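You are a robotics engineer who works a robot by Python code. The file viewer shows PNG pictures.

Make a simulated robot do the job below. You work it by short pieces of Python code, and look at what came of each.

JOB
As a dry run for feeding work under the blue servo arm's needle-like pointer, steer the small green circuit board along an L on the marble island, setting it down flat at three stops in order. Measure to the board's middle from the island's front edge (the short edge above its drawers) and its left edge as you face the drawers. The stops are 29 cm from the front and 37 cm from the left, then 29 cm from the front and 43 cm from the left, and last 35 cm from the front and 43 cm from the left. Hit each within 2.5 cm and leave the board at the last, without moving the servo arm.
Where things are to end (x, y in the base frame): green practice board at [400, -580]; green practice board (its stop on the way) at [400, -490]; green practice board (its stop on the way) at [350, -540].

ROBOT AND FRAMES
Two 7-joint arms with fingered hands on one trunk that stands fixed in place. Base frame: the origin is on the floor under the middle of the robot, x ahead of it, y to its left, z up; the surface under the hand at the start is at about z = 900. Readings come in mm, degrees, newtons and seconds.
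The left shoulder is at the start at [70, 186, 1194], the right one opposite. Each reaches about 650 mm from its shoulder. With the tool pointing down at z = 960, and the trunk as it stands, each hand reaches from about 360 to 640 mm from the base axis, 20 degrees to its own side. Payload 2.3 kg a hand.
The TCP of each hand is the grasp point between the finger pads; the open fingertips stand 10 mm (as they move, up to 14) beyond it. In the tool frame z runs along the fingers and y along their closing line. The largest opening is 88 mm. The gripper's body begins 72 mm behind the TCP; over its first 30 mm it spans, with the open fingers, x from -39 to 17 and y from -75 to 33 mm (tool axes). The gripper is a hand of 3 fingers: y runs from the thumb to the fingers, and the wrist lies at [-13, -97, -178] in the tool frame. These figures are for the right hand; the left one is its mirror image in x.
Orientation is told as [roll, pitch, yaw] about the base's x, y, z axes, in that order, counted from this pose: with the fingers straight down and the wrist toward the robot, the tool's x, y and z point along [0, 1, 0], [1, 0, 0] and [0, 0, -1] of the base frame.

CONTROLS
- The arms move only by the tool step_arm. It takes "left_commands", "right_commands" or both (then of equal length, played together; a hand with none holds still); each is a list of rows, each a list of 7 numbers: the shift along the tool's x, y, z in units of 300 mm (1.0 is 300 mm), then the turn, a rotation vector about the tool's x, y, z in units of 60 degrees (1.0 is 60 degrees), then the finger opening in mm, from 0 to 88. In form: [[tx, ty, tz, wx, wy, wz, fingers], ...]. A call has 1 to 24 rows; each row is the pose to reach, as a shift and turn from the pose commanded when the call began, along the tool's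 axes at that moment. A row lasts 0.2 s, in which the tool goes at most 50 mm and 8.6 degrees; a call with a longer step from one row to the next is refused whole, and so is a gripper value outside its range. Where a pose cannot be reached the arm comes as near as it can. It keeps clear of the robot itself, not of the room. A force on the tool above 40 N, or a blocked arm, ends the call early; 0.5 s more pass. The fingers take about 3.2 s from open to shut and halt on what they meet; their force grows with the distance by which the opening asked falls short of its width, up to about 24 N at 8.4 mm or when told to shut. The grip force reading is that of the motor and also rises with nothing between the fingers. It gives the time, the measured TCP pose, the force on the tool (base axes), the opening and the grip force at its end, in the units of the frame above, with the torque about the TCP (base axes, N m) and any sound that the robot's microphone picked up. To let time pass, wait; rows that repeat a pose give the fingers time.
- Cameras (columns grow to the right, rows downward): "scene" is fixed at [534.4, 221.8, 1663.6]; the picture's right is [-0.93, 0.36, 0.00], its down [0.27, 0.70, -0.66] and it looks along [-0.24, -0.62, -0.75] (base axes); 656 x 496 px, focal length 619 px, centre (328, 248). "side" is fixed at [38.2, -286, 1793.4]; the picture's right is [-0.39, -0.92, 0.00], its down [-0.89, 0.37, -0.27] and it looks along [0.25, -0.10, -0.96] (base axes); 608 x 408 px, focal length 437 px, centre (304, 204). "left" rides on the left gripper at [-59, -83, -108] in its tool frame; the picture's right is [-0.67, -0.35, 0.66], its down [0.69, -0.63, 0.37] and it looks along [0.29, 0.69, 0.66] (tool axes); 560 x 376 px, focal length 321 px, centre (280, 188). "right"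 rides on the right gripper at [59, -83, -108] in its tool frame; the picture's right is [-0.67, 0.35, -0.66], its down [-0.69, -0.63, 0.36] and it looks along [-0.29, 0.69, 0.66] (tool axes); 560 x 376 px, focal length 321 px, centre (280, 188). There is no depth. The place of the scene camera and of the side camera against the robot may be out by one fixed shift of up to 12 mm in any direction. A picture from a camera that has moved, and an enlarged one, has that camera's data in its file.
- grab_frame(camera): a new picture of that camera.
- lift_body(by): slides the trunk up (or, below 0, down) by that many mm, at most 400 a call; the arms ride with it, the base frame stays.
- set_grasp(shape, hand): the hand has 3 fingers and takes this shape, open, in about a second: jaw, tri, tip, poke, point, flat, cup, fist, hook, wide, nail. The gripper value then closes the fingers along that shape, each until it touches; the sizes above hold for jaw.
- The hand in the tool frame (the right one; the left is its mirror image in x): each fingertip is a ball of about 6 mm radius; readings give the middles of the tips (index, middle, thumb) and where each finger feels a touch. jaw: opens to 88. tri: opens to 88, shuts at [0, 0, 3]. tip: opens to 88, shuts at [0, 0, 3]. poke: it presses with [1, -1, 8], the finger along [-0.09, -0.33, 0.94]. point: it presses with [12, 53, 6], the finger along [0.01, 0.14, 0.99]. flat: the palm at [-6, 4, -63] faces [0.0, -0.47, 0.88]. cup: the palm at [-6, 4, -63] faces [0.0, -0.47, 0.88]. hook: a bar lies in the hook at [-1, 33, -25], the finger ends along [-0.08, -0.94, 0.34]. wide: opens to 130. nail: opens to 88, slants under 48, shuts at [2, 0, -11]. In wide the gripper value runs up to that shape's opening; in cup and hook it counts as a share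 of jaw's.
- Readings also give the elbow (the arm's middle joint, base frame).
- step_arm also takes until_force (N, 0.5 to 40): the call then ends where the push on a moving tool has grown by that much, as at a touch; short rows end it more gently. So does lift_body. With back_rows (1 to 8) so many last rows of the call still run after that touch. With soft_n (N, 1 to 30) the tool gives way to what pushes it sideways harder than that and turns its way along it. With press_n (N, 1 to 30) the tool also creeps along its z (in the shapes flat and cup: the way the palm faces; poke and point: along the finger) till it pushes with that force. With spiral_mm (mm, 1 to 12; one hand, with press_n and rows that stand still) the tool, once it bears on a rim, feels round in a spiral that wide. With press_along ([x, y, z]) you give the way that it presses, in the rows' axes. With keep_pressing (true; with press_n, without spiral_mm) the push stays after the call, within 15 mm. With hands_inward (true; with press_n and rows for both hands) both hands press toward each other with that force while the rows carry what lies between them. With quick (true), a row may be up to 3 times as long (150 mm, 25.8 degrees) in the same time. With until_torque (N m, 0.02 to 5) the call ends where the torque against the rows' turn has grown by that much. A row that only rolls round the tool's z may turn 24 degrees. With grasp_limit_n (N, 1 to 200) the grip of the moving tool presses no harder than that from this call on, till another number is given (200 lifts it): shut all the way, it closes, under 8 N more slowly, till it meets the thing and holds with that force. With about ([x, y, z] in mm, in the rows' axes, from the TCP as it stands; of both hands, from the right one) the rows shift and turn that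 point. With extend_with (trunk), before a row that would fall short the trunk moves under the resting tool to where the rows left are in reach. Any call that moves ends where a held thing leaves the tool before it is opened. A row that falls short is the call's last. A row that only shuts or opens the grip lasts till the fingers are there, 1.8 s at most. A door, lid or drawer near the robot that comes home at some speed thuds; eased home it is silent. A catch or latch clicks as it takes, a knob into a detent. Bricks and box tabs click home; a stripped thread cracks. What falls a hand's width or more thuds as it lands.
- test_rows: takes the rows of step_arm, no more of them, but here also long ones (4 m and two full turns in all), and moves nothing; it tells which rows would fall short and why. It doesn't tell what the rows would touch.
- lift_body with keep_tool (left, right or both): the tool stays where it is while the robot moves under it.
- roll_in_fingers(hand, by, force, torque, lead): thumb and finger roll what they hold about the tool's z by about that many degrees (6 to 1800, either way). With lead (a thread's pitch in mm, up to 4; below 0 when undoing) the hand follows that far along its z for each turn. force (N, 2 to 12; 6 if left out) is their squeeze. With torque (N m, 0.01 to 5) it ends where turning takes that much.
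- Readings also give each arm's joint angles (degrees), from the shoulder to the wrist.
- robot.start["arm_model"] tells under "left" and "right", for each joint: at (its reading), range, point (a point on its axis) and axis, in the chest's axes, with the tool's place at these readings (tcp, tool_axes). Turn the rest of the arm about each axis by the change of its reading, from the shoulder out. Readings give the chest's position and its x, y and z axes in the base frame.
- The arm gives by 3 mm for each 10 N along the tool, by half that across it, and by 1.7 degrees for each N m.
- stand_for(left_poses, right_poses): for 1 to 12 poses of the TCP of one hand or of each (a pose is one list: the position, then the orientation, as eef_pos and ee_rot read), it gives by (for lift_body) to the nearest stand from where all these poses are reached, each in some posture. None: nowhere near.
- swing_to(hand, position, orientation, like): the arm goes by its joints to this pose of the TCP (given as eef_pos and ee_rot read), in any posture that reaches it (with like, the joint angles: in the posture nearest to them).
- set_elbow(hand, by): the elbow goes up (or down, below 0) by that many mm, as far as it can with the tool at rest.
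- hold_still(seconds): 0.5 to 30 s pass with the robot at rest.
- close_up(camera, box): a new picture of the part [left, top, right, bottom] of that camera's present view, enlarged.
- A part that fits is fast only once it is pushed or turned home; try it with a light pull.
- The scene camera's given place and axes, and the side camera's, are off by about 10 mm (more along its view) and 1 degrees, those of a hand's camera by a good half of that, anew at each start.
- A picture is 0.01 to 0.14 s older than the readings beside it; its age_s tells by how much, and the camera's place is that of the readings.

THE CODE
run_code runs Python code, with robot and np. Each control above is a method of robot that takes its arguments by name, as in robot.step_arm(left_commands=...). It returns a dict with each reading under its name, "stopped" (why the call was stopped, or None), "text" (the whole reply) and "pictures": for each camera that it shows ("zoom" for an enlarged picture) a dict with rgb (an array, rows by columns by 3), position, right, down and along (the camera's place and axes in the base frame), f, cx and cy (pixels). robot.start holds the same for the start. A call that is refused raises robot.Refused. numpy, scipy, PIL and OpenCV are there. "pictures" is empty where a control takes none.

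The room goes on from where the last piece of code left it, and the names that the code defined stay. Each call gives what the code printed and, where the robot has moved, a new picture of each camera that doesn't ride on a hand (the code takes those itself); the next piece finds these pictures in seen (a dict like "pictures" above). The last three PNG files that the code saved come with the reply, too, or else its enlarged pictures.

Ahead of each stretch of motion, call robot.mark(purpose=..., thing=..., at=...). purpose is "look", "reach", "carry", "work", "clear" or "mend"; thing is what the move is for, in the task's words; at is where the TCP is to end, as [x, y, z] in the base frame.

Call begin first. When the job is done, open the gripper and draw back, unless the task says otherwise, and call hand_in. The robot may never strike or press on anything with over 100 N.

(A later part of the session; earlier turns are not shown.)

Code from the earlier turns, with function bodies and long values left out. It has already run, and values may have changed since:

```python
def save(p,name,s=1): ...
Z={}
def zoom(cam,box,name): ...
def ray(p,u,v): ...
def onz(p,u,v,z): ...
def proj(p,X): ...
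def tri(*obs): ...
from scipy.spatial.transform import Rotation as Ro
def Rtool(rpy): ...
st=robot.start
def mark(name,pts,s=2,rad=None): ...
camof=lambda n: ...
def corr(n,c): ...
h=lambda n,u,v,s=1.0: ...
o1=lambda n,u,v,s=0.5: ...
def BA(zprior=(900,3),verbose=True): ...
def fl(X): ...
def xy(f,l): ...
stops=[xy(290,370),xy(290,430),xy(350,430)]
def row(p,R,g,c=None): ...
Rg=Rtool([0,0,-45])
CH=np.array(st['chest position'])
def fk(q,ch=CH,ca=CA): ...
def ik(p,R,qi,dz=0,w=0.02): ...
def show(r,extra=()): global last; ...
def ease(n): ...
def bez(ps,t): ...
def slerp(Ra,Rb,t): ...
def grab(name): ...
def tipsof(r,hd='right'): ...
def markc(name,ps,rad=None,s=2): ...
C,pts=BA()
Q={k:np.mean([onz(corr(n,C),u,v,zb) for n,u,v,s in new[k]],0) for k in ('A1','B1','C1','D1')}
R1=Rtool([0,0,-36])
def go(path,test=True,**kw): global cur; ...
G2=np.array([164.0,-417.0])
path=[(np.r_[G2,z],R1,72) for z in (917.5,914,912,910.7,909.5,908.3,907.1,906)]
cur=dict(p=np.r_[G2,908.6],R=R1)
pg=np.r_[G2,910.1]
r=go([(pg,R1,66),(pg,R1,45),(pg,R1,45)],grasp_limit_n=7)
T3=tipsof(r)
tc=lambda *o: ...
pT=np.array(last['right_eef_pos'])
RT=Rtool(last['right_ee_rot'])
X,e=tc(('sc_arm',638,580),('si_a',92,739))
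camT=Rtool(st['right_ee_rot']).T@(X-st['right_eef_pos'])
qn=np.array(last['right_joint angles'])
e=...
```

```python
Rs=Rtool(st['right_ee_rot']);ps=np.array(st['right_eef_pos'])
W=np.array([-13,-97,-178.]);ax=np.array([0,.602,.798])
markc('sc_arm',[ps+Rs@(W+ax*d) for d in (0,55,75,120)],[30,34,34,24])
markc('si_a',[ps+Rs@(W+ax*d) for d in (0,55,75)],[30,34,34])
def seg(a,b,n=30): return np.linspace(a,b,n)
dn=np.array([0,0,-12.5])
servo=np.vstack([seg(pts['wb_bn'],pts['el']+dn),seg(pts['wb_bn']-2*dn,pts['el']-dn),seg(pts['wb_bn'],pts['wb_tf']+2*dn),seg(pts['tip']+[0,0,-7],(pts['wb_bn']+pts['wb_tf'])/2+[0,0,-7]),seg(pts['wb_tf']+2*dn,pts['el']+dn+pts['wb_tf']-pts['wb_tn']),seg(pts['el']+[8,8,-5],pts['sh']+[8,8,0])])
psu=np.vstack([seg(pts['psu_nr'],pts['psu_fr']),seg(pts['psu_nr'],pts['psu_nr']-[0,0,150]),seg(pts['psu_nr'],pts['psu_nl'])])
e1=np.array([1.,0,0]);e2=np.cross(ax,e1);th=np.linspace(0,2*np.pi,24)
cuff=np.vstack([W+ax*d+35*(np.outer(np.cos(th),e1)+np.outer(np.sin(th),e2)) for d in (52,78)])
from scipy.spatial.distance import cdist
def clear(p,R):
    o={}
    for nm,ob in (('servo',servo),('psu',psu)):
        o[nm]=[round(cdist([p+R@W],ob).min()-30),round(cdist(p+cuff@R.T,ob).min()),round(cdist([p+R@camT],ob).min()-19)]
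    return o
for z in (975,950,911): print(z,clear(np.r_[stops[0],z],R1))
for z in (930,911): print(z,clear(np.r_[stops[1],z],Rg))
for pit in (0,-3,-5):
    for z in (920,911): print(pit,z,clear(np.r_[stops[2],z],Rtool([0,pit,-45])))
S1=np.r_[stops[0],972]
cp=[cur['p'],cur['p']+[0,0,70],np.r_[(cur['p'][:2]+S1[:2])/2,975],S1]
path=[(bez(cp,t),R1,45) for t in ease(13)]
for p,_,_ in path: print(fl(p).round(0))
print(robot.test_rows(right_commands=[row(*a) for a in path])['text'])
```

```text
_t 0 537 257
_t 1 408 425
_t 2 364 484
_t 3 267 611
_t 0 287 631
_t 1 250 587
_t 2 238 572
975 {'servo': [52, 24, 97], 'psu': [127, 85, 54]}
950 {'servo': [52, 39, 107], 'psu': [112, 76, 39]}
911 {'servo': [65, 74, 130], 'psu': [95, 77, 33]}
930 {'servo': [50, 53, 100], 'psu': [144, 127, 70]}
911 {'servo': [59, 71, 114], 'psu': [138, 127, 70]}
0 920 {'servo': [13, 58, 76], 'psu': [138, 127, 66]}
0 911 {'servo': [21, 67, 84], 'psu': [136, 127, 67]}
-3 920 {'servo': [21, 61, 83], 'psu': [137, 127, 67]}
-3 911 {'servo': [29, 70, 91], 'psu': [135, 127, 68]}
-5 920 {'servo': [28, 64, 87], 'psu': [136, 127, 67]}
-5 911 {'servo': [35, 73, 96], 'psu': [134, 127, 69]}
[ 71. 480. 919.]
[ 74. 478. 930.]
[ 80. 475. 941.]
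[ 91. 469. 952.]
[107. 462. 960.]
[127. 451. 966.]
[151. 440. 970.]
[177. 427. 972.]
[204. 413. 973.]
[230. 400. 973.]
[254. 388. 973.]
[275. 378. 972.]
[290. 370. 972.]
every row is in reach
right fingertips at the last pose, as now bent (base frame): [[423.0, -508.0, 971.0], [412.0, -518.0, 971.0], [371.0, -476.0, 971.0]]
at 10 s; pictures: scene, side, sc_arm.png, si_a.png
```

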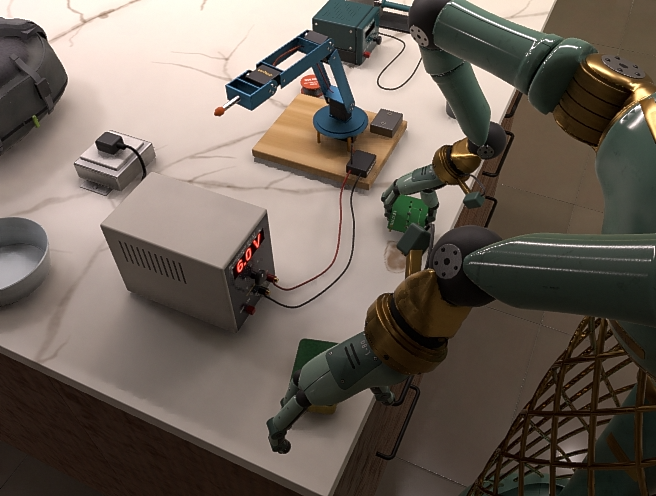

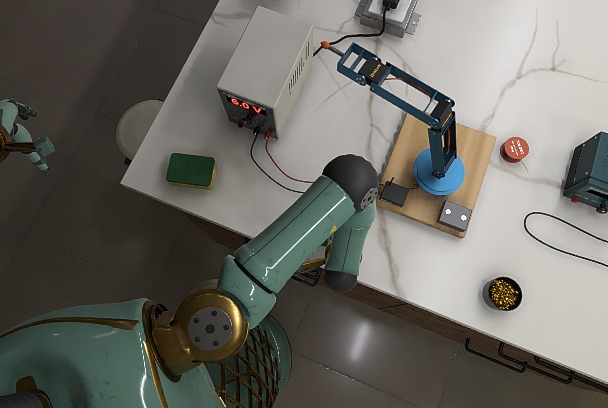

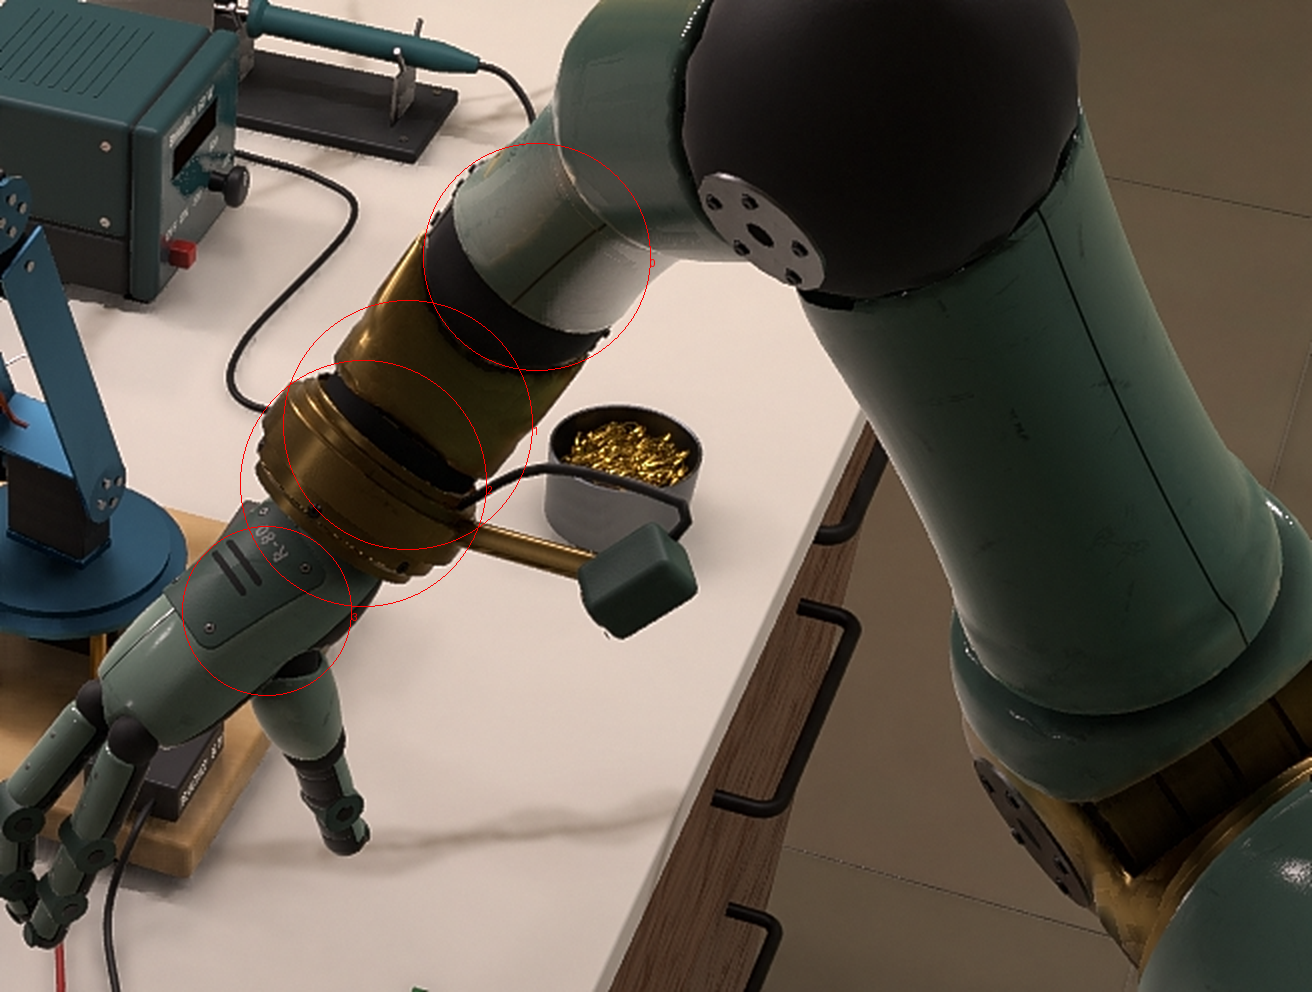

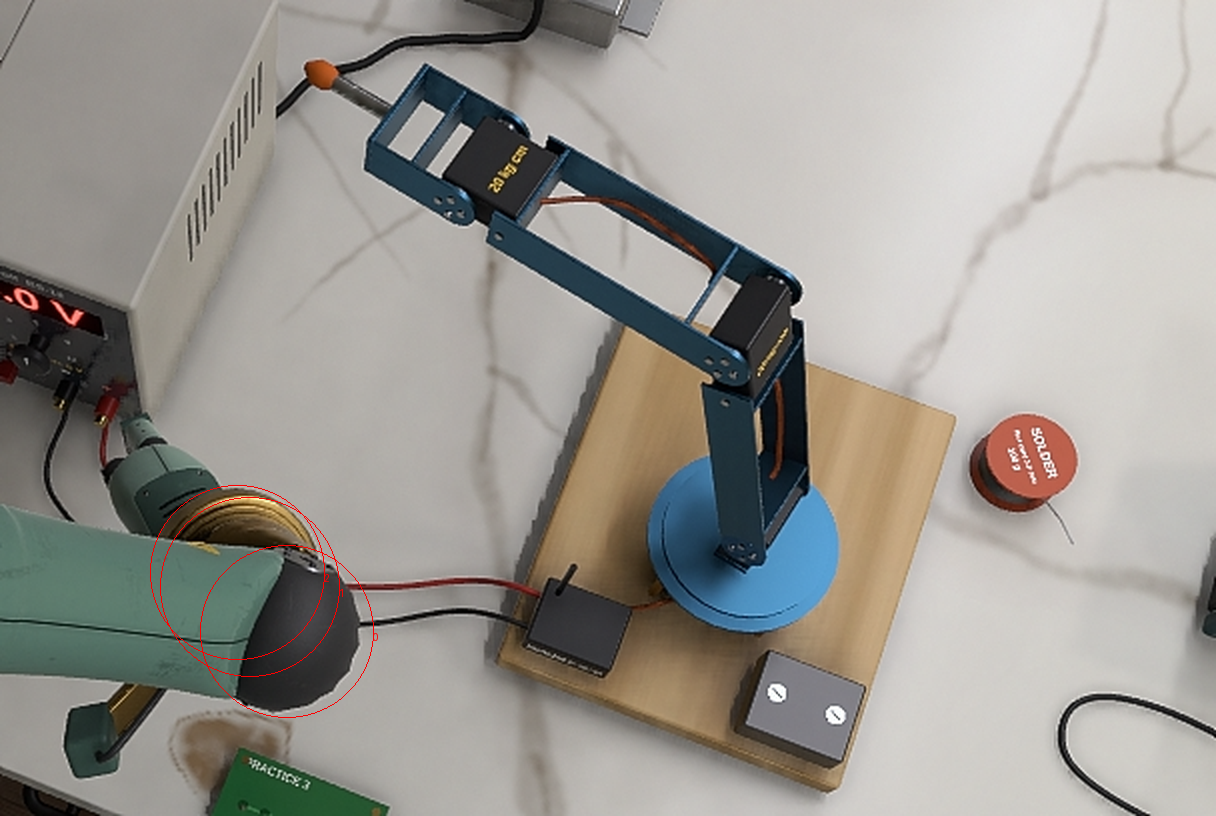

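```python
robot.mark(purpose='carry',thing='small green circuit board',at=[397,-495,911])
S1=np.r_[xy(287,372),971]
cp=[cur['p'],cur['p']+[0,0,70],np.r_[(cur['p'][:2]+S1[:2])/2,974],S1]
path=[(bez(cp,t),R1,45) for t in ease(13)]
r=go(path)
print(fl(r['right_eef_pos']))
grab('R4');markc('R4',list(tipsof(r)))
zoom('scene',[190,40,400,220],'sc_4');markc('sc_4',[])
```

```text
stopped None
time_s 13.8
right_eef_pos [390.8, -492.1, 974.4]
right_ee_rot [0.1, -0.3, -36.2]
right_ft_force [0.1, -0.1, -0.9]
right_torque [-0.01, 0.03, 0.05]
right_grip_width 46.7
right_grip_force 5.1
right_fingertips [[4.8, 30.9, 3.1], [-8.5, 28.4, 4.1], [0.1, -31.0, 2.4]]
right_joint angles [117.2, 42.3, -22.7, 81.8, -44.5, 13.2, 37.3]
right_elbow [225.3, -347.0, 1329.7]
chest position [6.0, -3.7, 1274.6]
trunk travel left (down, up) [-832.0, 8.0]
NEW right_touch [[6.1, 32.0, -9.2], None, [-0.2, -27.3, 0.2]]
NEW right joints allow a turn about the tool's z of [80.0, -10.0]
[283.48 372.86 974.4 ]
_t 0 570 424
_t 1 602 470
_t 2 466 698
sc_4 (496, 656, 3) 1706.2 418.9 573.2
at 14 s; pictures: scene, side, R4.png, sc_4.png
```

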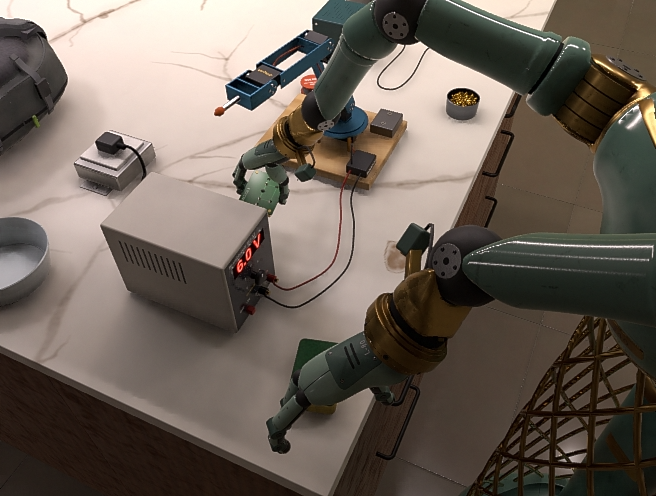

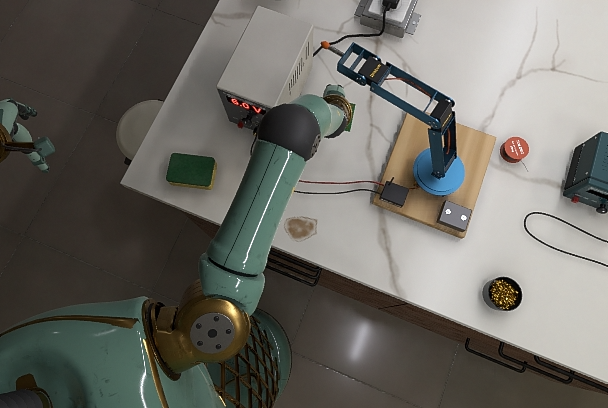

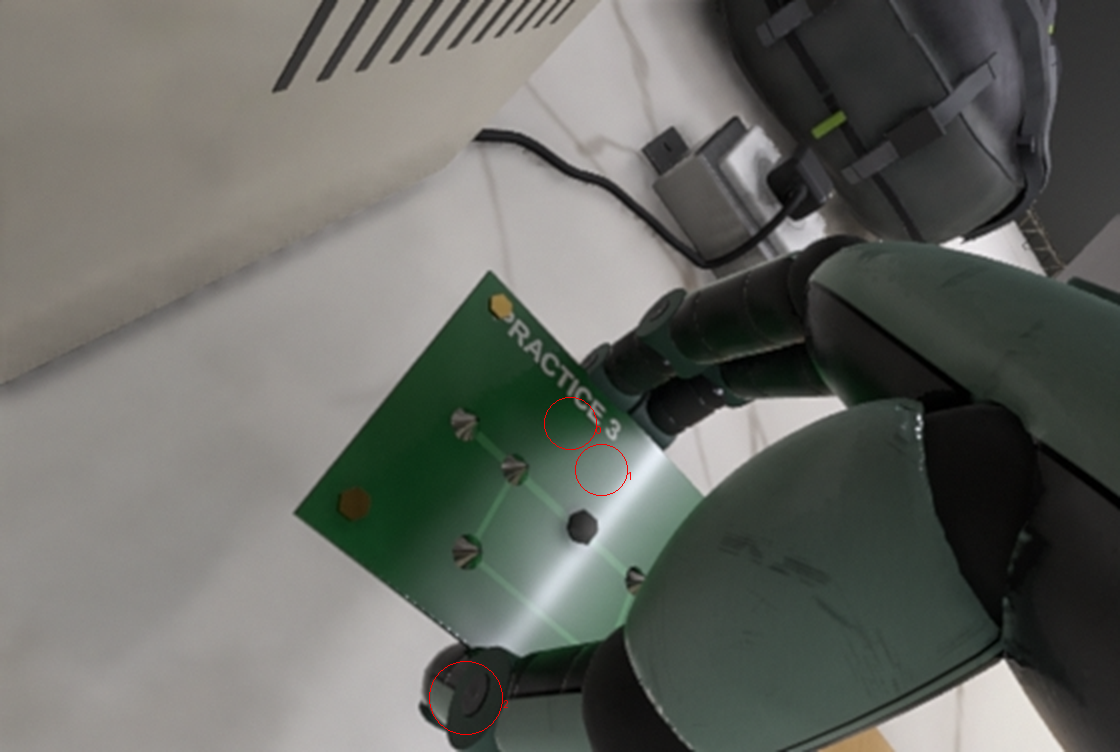

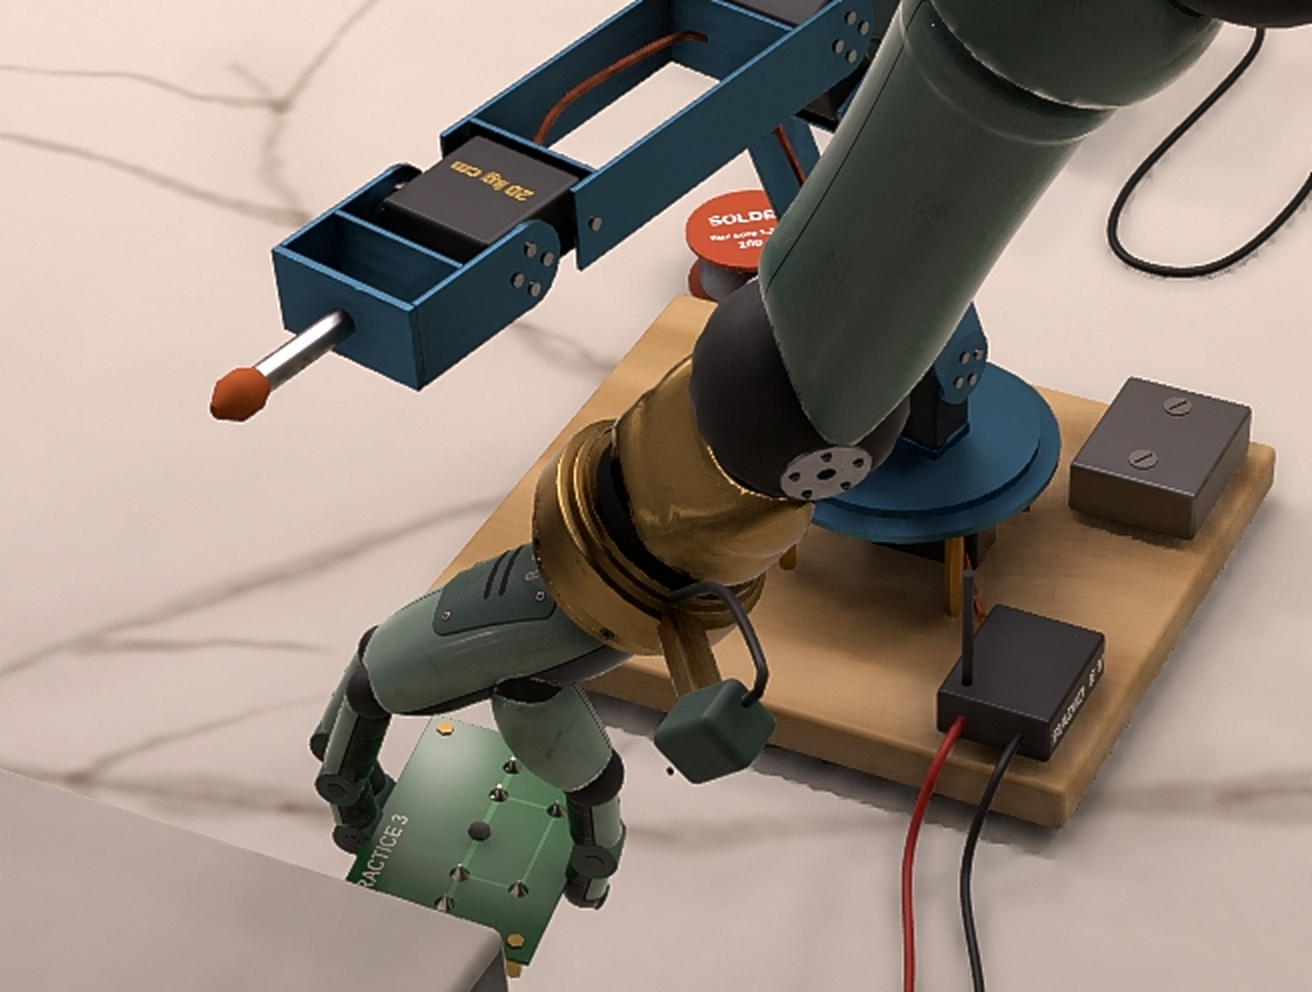

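```python
r=robot.lift_body(by=-53);show(r)
def sync(r):
    global cur
    cur=dict(p=np.array(r['right_eef_pos']),R=Rtool(r['right_ee_rot']))
sync(r)
if r['stopped'] is None:
    Rc=cur['R'];tg=stops[0]-(Rc@[-0.9,1.0,0])[:2]
    print(tg)
    z0=cur['p'][2]
    path=[(np.r_[(cur['p'][:2]+tg)/2,z0-2],Rc,45)]+[(np.r_[tg,z],Rc,45) for z in (916,913.5,912,911,910.3)]
    r=go(path,until_force=2.5)
    print(fl(r['right_eef_pos']),tipsof(r))
    grab('R5');markc('R5',list(tipsof(r)))
```

```text
stopped None
time_s 15.0
right_eef_pos [391.5, -492.2, 921.4]
right_ee_rot [-0.1, -0.4, -36.2]
right_ft_force [0.3, 0.6, -0.4]
right_torque [-0.03, 0.0, 0.0]
right_grip_width 47.1
right_grip_force 6.1
right_fingertips [[4.8, 30.9, 3.1], [-8.5, 28.4, 4.1], [1.1, -30.9, 2.7]]
right_joint angles [117.1, 42.3, -22.9, 81.7, -45.4, 13.3, 38.4]
right_elbow [227.4, -345.6, 1275.4]
chest position [4.7, -5.1, 1221.2]
trunk travel left (down, up) [-779.0, 61.0]
NEW right_touch [[6.2, 31.9, -8.1], None, [0.4, -27.4, -0.6]]
[ 397.16 -493.37]
stopped None
time_s 16.6
right_eef_pos [396.1, -493.5, 910.2]
right_ee_rot [0.0, -0.4, -36.2]
right_ft_force [-0.2, -0.8, 0.9]
right_torque [-0.02, 0.0, 0.01]
right_grip_width 47.3
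right_grip_force 5.9
right_fingertips [[4.8, 30.9, 3.1], [-8.5, 28.4, 4.1], [0.3, -30.7, 3.5]]
right_joint angles [112.9, 42.9, -19.5, 77.8, -45.4, 12.3, 38.8]
right_elbow [227.9, -348.5, 1263.2]
chest position [5.0, -5.5, 1221.2]
trunk travel left (down, up) [-779.0, 61.0]
NEW right_touch [[6.9, 31.8, -9.0], None, [0.6, -28.6, 0.5]]
NEW right joints allow a turn about the tool's z of [80.0, 0.0]
[288.22 370.1  910.2 ] [[ 423.89 -507.89  907.32]
 [ 414.02 -517.15  906.3 ]
 [ 371.52 -475.14  906.49]]
_t 0 571 419
_t 1 602 465
_t 2 463 689
at 17 s; pictures: scene, side, R5.png
```

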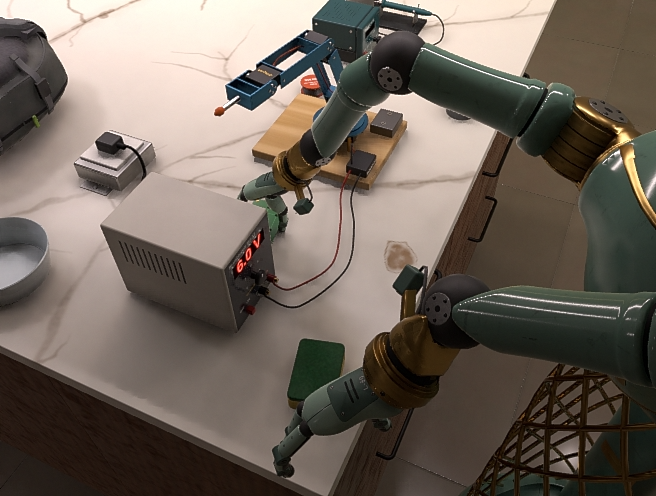

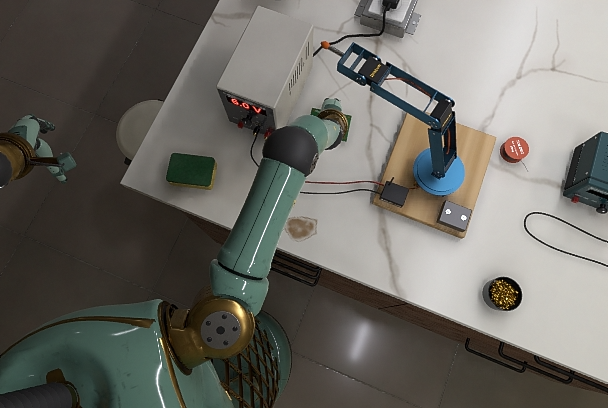

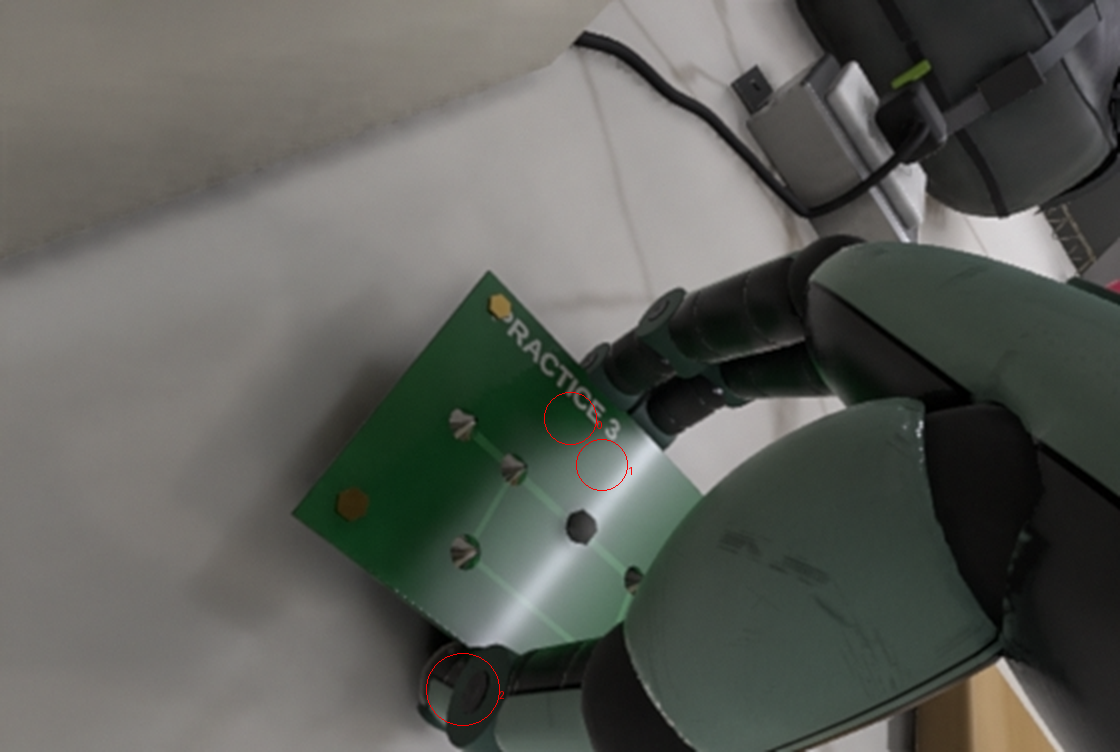

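```python
p=cur['p'].copy();Rc=cur['R']
r=go([(p+[0,0,.4],Rc,g) for g in (50,54,58,62,66,70)])
r=robot.hold_still(seconds=1.0);show(r)
zoom('right',[130,120,390,376],'R6z');markc('R6z',list(tipsof(r)))
zoom('side',[295,85,375,155],'si_6');markc('si_6',[np.r_[stops[0],912]],[2])
zoom('scene',[230,175,320,250],'sc_6');markc('sc_6',[np.r_[stops[0],912]],[2])
```

```text
stopped None
time_s 18.9
right_eef_pos [396.2, -493.3, 910.1]
right_ee_rot [0.0, -0.4, -36.2]
right_ft_force [-0.2, 0.4, 0.4]
right_torque [0.0, -0.02, -0.05]
right_grip_width 69.9
right_grip_force 0.0
right_fingertips [[6.0, 40.6, 2.5], [-8.6, 41.4, 3.0], [0.1, -42.3, 2.2]]
right_joint angles [112.8, 42.9, -19.5, 77.8, -45.4, 12.3, 38.8]
right_elbow [227.9, -348.5, 1263.2]
chest position [5.0, -5.3, 1221.2]
trunk travel left (down, up) [-779.0, 61.0]
NEW left_mean force [-0.08, -0.08, -0.14]
NEW right_mean force [0.01, -0.05, -0.07]
NEW right joints allow a turn about the tool's z of [80.0, 0.0]
stopped None
time_s 19.9
right_eef_pos [396.2, -493.3, 910.1]
right_ee_rot [0.0, -0.4, -36.2]
right_ft_force [0.4, 0.4, -0.1]
right_torque [0.02, -0.01, -0.04]
right_grip_width 70.0
right_grip_force 0.1
right_fingertips [[5.8, 41.2, 2.2], [-8.6, 41.4, 3.0], [0.1, -42.3, 2.2]]
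right_joint angles [112.8, 42.9, -19.5, 77.8, -45.4, 12.3, 38.8]
right_elbow [227.9, -348.5, 1263.2]
chest position [5.0, -5.3, 1221.2]
trunk travel left (down, up) [-779.0, 61.0]
NEW left_mean force [-0.19, -0.04, 0.06]
NEW right_mean force [0.21, -0.11, -0.05]
R6z (376, 560, 3) 471.7 309.4 99.9
_t 0 655 214
_t 1 708 273
_t 2 434 769
si_6 (408, 608, 3) 2545.7 123.3 693.6
_t 0 537 466
sc_6 (496, 656, 3) 4094.9 678.5 482.8
_t 0 489 624
at 20 s; pictures: scene, side, R6z.png, si_6.png, sc_6.png
```

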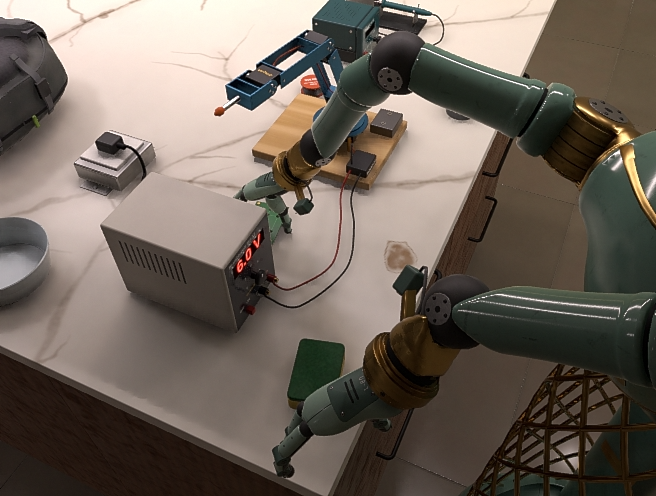

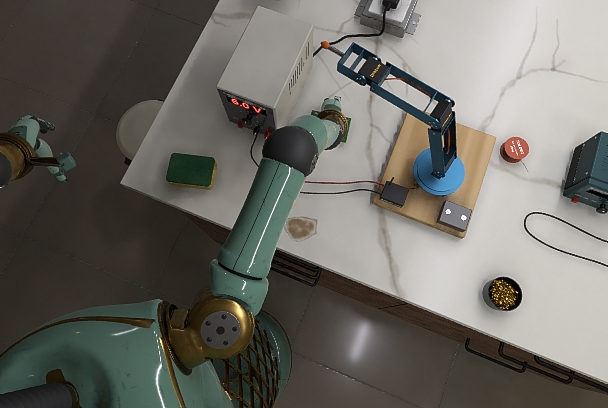

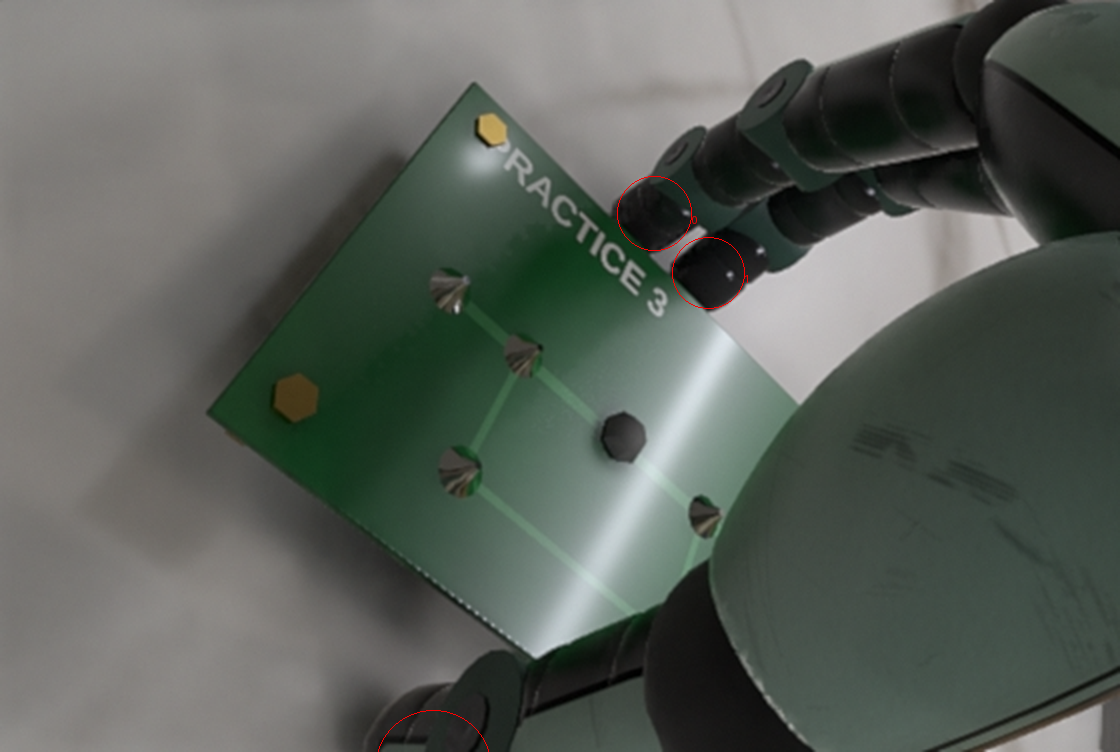

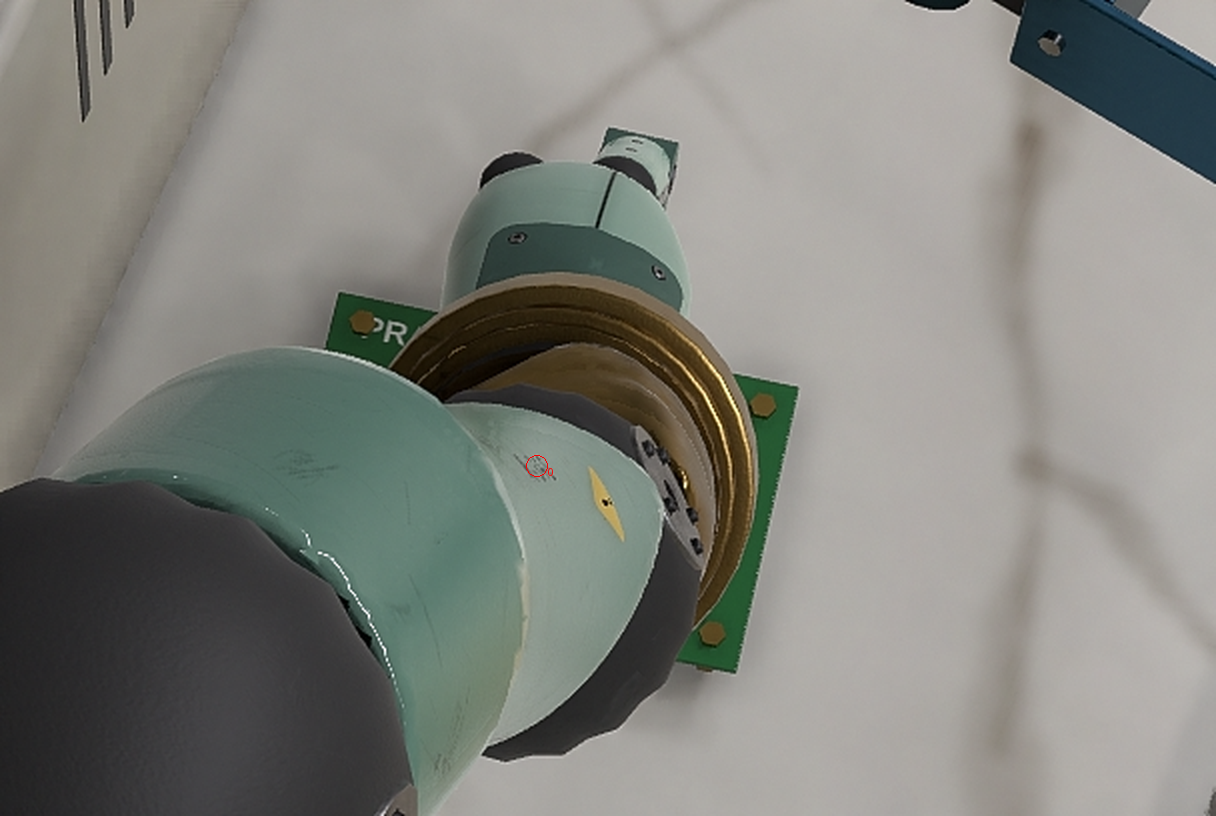

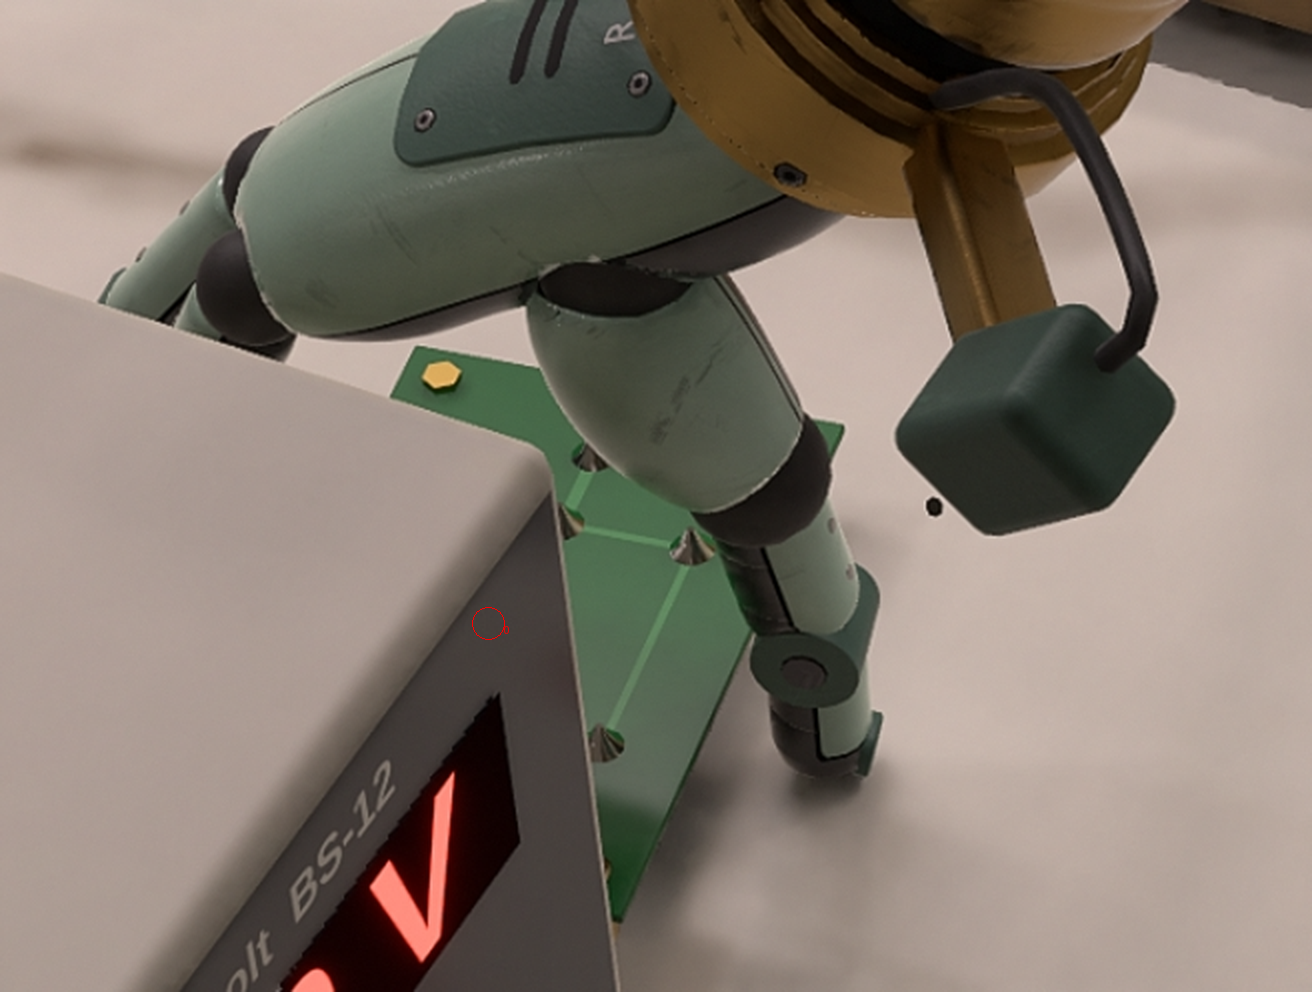

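```python
def mid(n,a,c,z=912): return (onz(corr(n,C),a[0]/2,a[1]/2,z)+onz(corr(n,C),c[0]/2,c[1]/2,z))/2
m=mid('si_6',(339,292),(736,673));print('stop1 side',m,fl(m));m=mid('sc_6',(416,346),(621,919));print('stop1 scene',m,fl(m))
robot.mark(purpose='reach',thing='small green circuit board',at=[396,-493,910])
p=cur['p'].copy();Rc=cur['R']
r=go([(p,Rc,45),(p,Rc,45)],grasp_limit_n=7)
ok=r['right_grip_force']>4 and r.get('right_touch') and r['right_touch'][2] and (r['right_touch'][0] or r['right_touch'][1])
if ok:
    robot.mark(purpose='carry',thing='small green circuit board',at=[355,-537,911])
    R2=Ro.from_euler('z',-8.8,degrees=True).as_matrix()@Rc
    t2=stops[1]+(tg-stops[0])
    cp=[p,p+[0,0,22],np.r_[t2,932],np.r_[t2,914]]
    r=go([(bez(cp,t),slerp(Rc,R2,(t-.1)/.75),45) for t in ease(8)])
    if r and r['stopped'] is None:
        dz=r['right_eef_pos'][2]-910.3
        r=go([(cur['p']-[0,0,dz*t],R2,45) for t in (.5,.8,1)],until_force=2.5)
        print(fl(r['right_eef_pos']),tipsof(r))
grab('R7');markc('R7',list(tipsof(last)))
```

```text
stop1 side [ 394.91 -493.14  912.  ] [287.12 370.69 912.  ]
stop1 scene [ 394.23 -493.46  912.  ] [286.86 371.39 912.  ]
stopped None
time_s 21.4
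right_eef_pos [396.3, -493.4, 910.0]
right_ee_rot [0.0, -0.4, -36.2]
right_ft_force [-1.2, 0.7, 0.5]
right_torque [0.0, 0.01, 0.03]
right_grip_width 47.3
right_grip_force 6.9
right_fingertips [[4.8, 30.3, 3.5], [-8.7, 26.9, 3.1], [-0.1, -32.0, 1.4]]
right_joint angles [112.8, 43.0, -19.4, 77.7, -45.4, 12.3, 38.8]
right_elbow [227.7, -347.0, 1263.8]
chest position [5.0, -5.4, 1221.2]
trunk travel left (down, up) [-779.0, 61.0]
NEW left_mean force [-0.14, 0.02, -0.06]
NEW right_mean force [0.24, -0.01, 0.06]
NEW right_touch [[6.0, 31.3, -8.8], None, [-0.2, -28.7, -1.3]]
NEW right joints allow a turn about the tool's z of [80.0, 0.0]
stopped None
time_s 23.3
right_eef_pos [353.9, -537.1, 913.3]
right_ee_rot [-0.4, -0.1, -45.1]
right_ft_force [0.4, -0.2, -0.6]
right_torque [0.0, -0.01, -0.01]
right_grip_width 47.3
right_grip_force 6.7
right_fingertips [[4.3, 28.0, 3.5], [-8.7, 26.9, 3.1], [1.2, -32.0, 2.7]]
right_joint angles [116.7, 49.2, -24.7, 77.5, -44.7, 11.0, 39.4]
right_elbow [206.3, -367.4, 1265.8]
chest position [6.0, -5.0, 1220.7]
trunk travel left (down, up) [-779.0, 61.0]
NEW right_touch [[6.2, 31.0, -8.5], None, [1.1, -29.0, -1.2]]
NEW right joints allow a turn about the tool's z of [80.0, -10.0]
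stopped None
time_s 24.4
right_eef_pos [354.3, -536.2, 911.2]
right_ee_rot [-0.4, -0.2, -45.1]
right_ft_force [-0.4, -0.7, 0.5]
right_torque [0.01, -0.02, -0.01]
right_grip_width 38.9
right_grip_force 0.4
right_fingertips [[4.9, 24.0, 3.7], [-8.9, 23.9, 2.6], [1.5, -28.7, 2.6]]
right_joint angles [115.3, 49.3, -23.7, 76.7, -44.4, 11.1, 39.5]
right_elbow [206.8, -367.8, 1264.0]
chest position [5.0, -4.0, 1220.6]
trunk travel left (down, up) [-779.0, 61.0]
NEW right_touch [[6.9, 27.8, -30.5], None, [1.0, -23.9, -1.6]]
NEW right joints allow a turn about the tool's z of [80.0, -10.0]
[288.85 429.85 911.2 ] [[ 374.7  -549.77  907.55]
 [ 364.86 -559.43  908.75]
 [ 335.1  -514.83  908.49]]
_t 0 563 437
_t 1 607 475
_t 2 474 667
at 24 s; pictures: scene, side, R7.png
```

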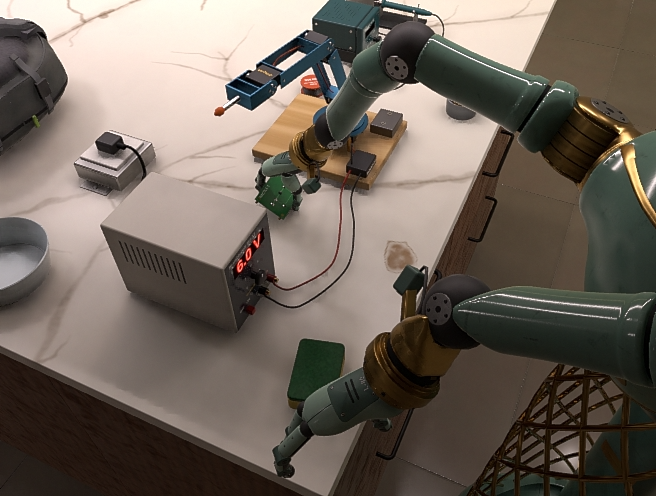

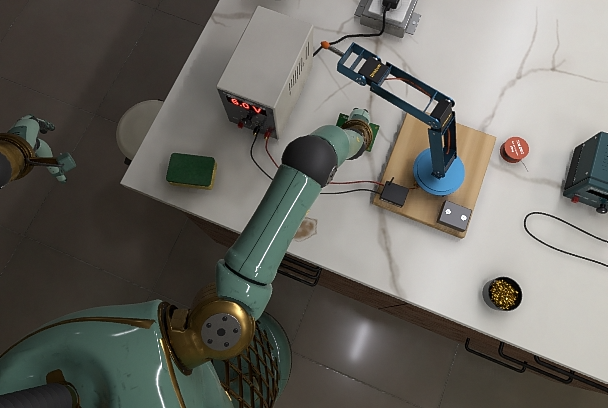

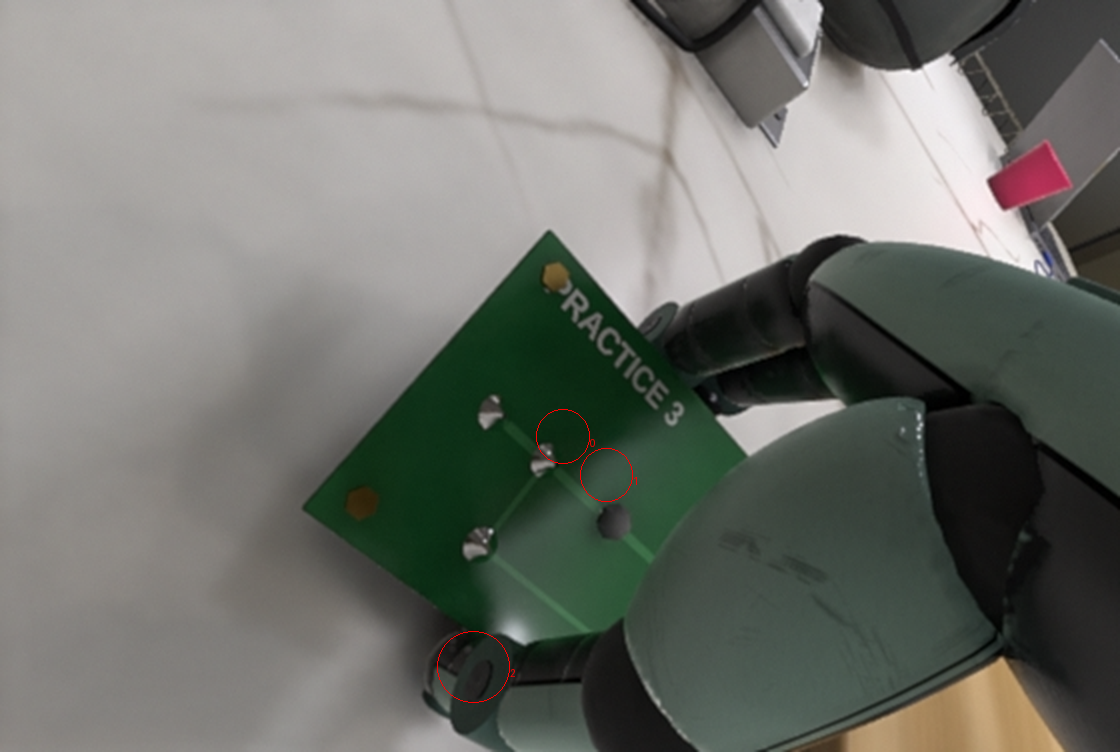

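```python
zoom('scene',[235,150,335,230],'sc_7');markc('sc_7',[np.r_[stops[1],912]],[2])
p=cur['p'].copy();Rc=cur['R']
r=go([(p,Rc,g) for g in (45,48,51,54,57,60,63,66,69,72)])
r=robot.hold_still(seconds=1.0);show(r)
zoom('right',[130,120,390,376],'R8z');markc('R8z',list(tipsof(r)))
zoom('scene',[235,150,335,230],'sc_8');markc('sc_8',[np.r_[stops[1],912]],[2])
```

```text
sc_7 (496, 656, 3) 3838.9 594.6 607.6
_t 0 581 613
stopped None
time_s 27.2
right_eef_pos [354.3, -536.3, 910.9]
right_ee_rot [-0.4, -0.1, -45.1]
right_ft_force [-0.4, 0.8, 0.1]
right_torque [-0.02, 0.02, 0.03]
right_grip_width 73.3
right_grip_force 0.1
right_fingertips [[4.3, 42.1, 4.4], [-8.8, 42.2, 3.4], [-0.1, -42.8, 3.6]]
right_joint angles [115.3, 49.3, -23.7, 76.7, -44.4, 11.1, 39.5]
right_elbow [206.8, -367.8, 1264.0]
chest position [5.2, -4.2, 1220.6]
trunk travel left (down, up) [-779.0, 61.0]
NEW left_mean force [-0.16, -0.02, 0.14]
NEW right_mean force [-0.19, 0.27, 0.44]
NEW right joints allow a turn about the tool's z of [80.0, -10.0]
stopped None
time_s 28.2
right_eef_pos [354.3, -536.3, 910.8]
right_ee_rot [-0.4, -0.1, -45.1]
right_ft_force [-0.2, -0.1, 0.1]
right_torque [-0.02, -0.03, 0.01]
right_grip_width 73.7
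right_grip_force 0.0
right_fingertips [[4.3, 42.1, 4.4], [-8.8, 42.2, 3.4], [-0.1, -42.8, 3.6]]
right_joint angles [115.3, 49.4, -23.7, 76.7, -44.4, 11.1, 39.5]
right_elbow [206.8, -367.8, 1264.0]
chest position [5.3, -4.2, 1220.6]
trunk travel left (down, up) [-779.0, 61.0]
NEW left_mean force [-0.19, 0.21, 0.18]
NEW right_mean force [0.17, 0.0, -0.03]
R8z (376, 560, 3) 471.7 309.4 99.9
_t 0 659 217
_t 1 715 267
_t 2 438 763
sc_8 (496, 656, 3) 3838.9 594.6 607.6
_t 0 581 613
at 28 s; pictures: scene, side, sc_7.png, R8z.png, sc_8.png
```

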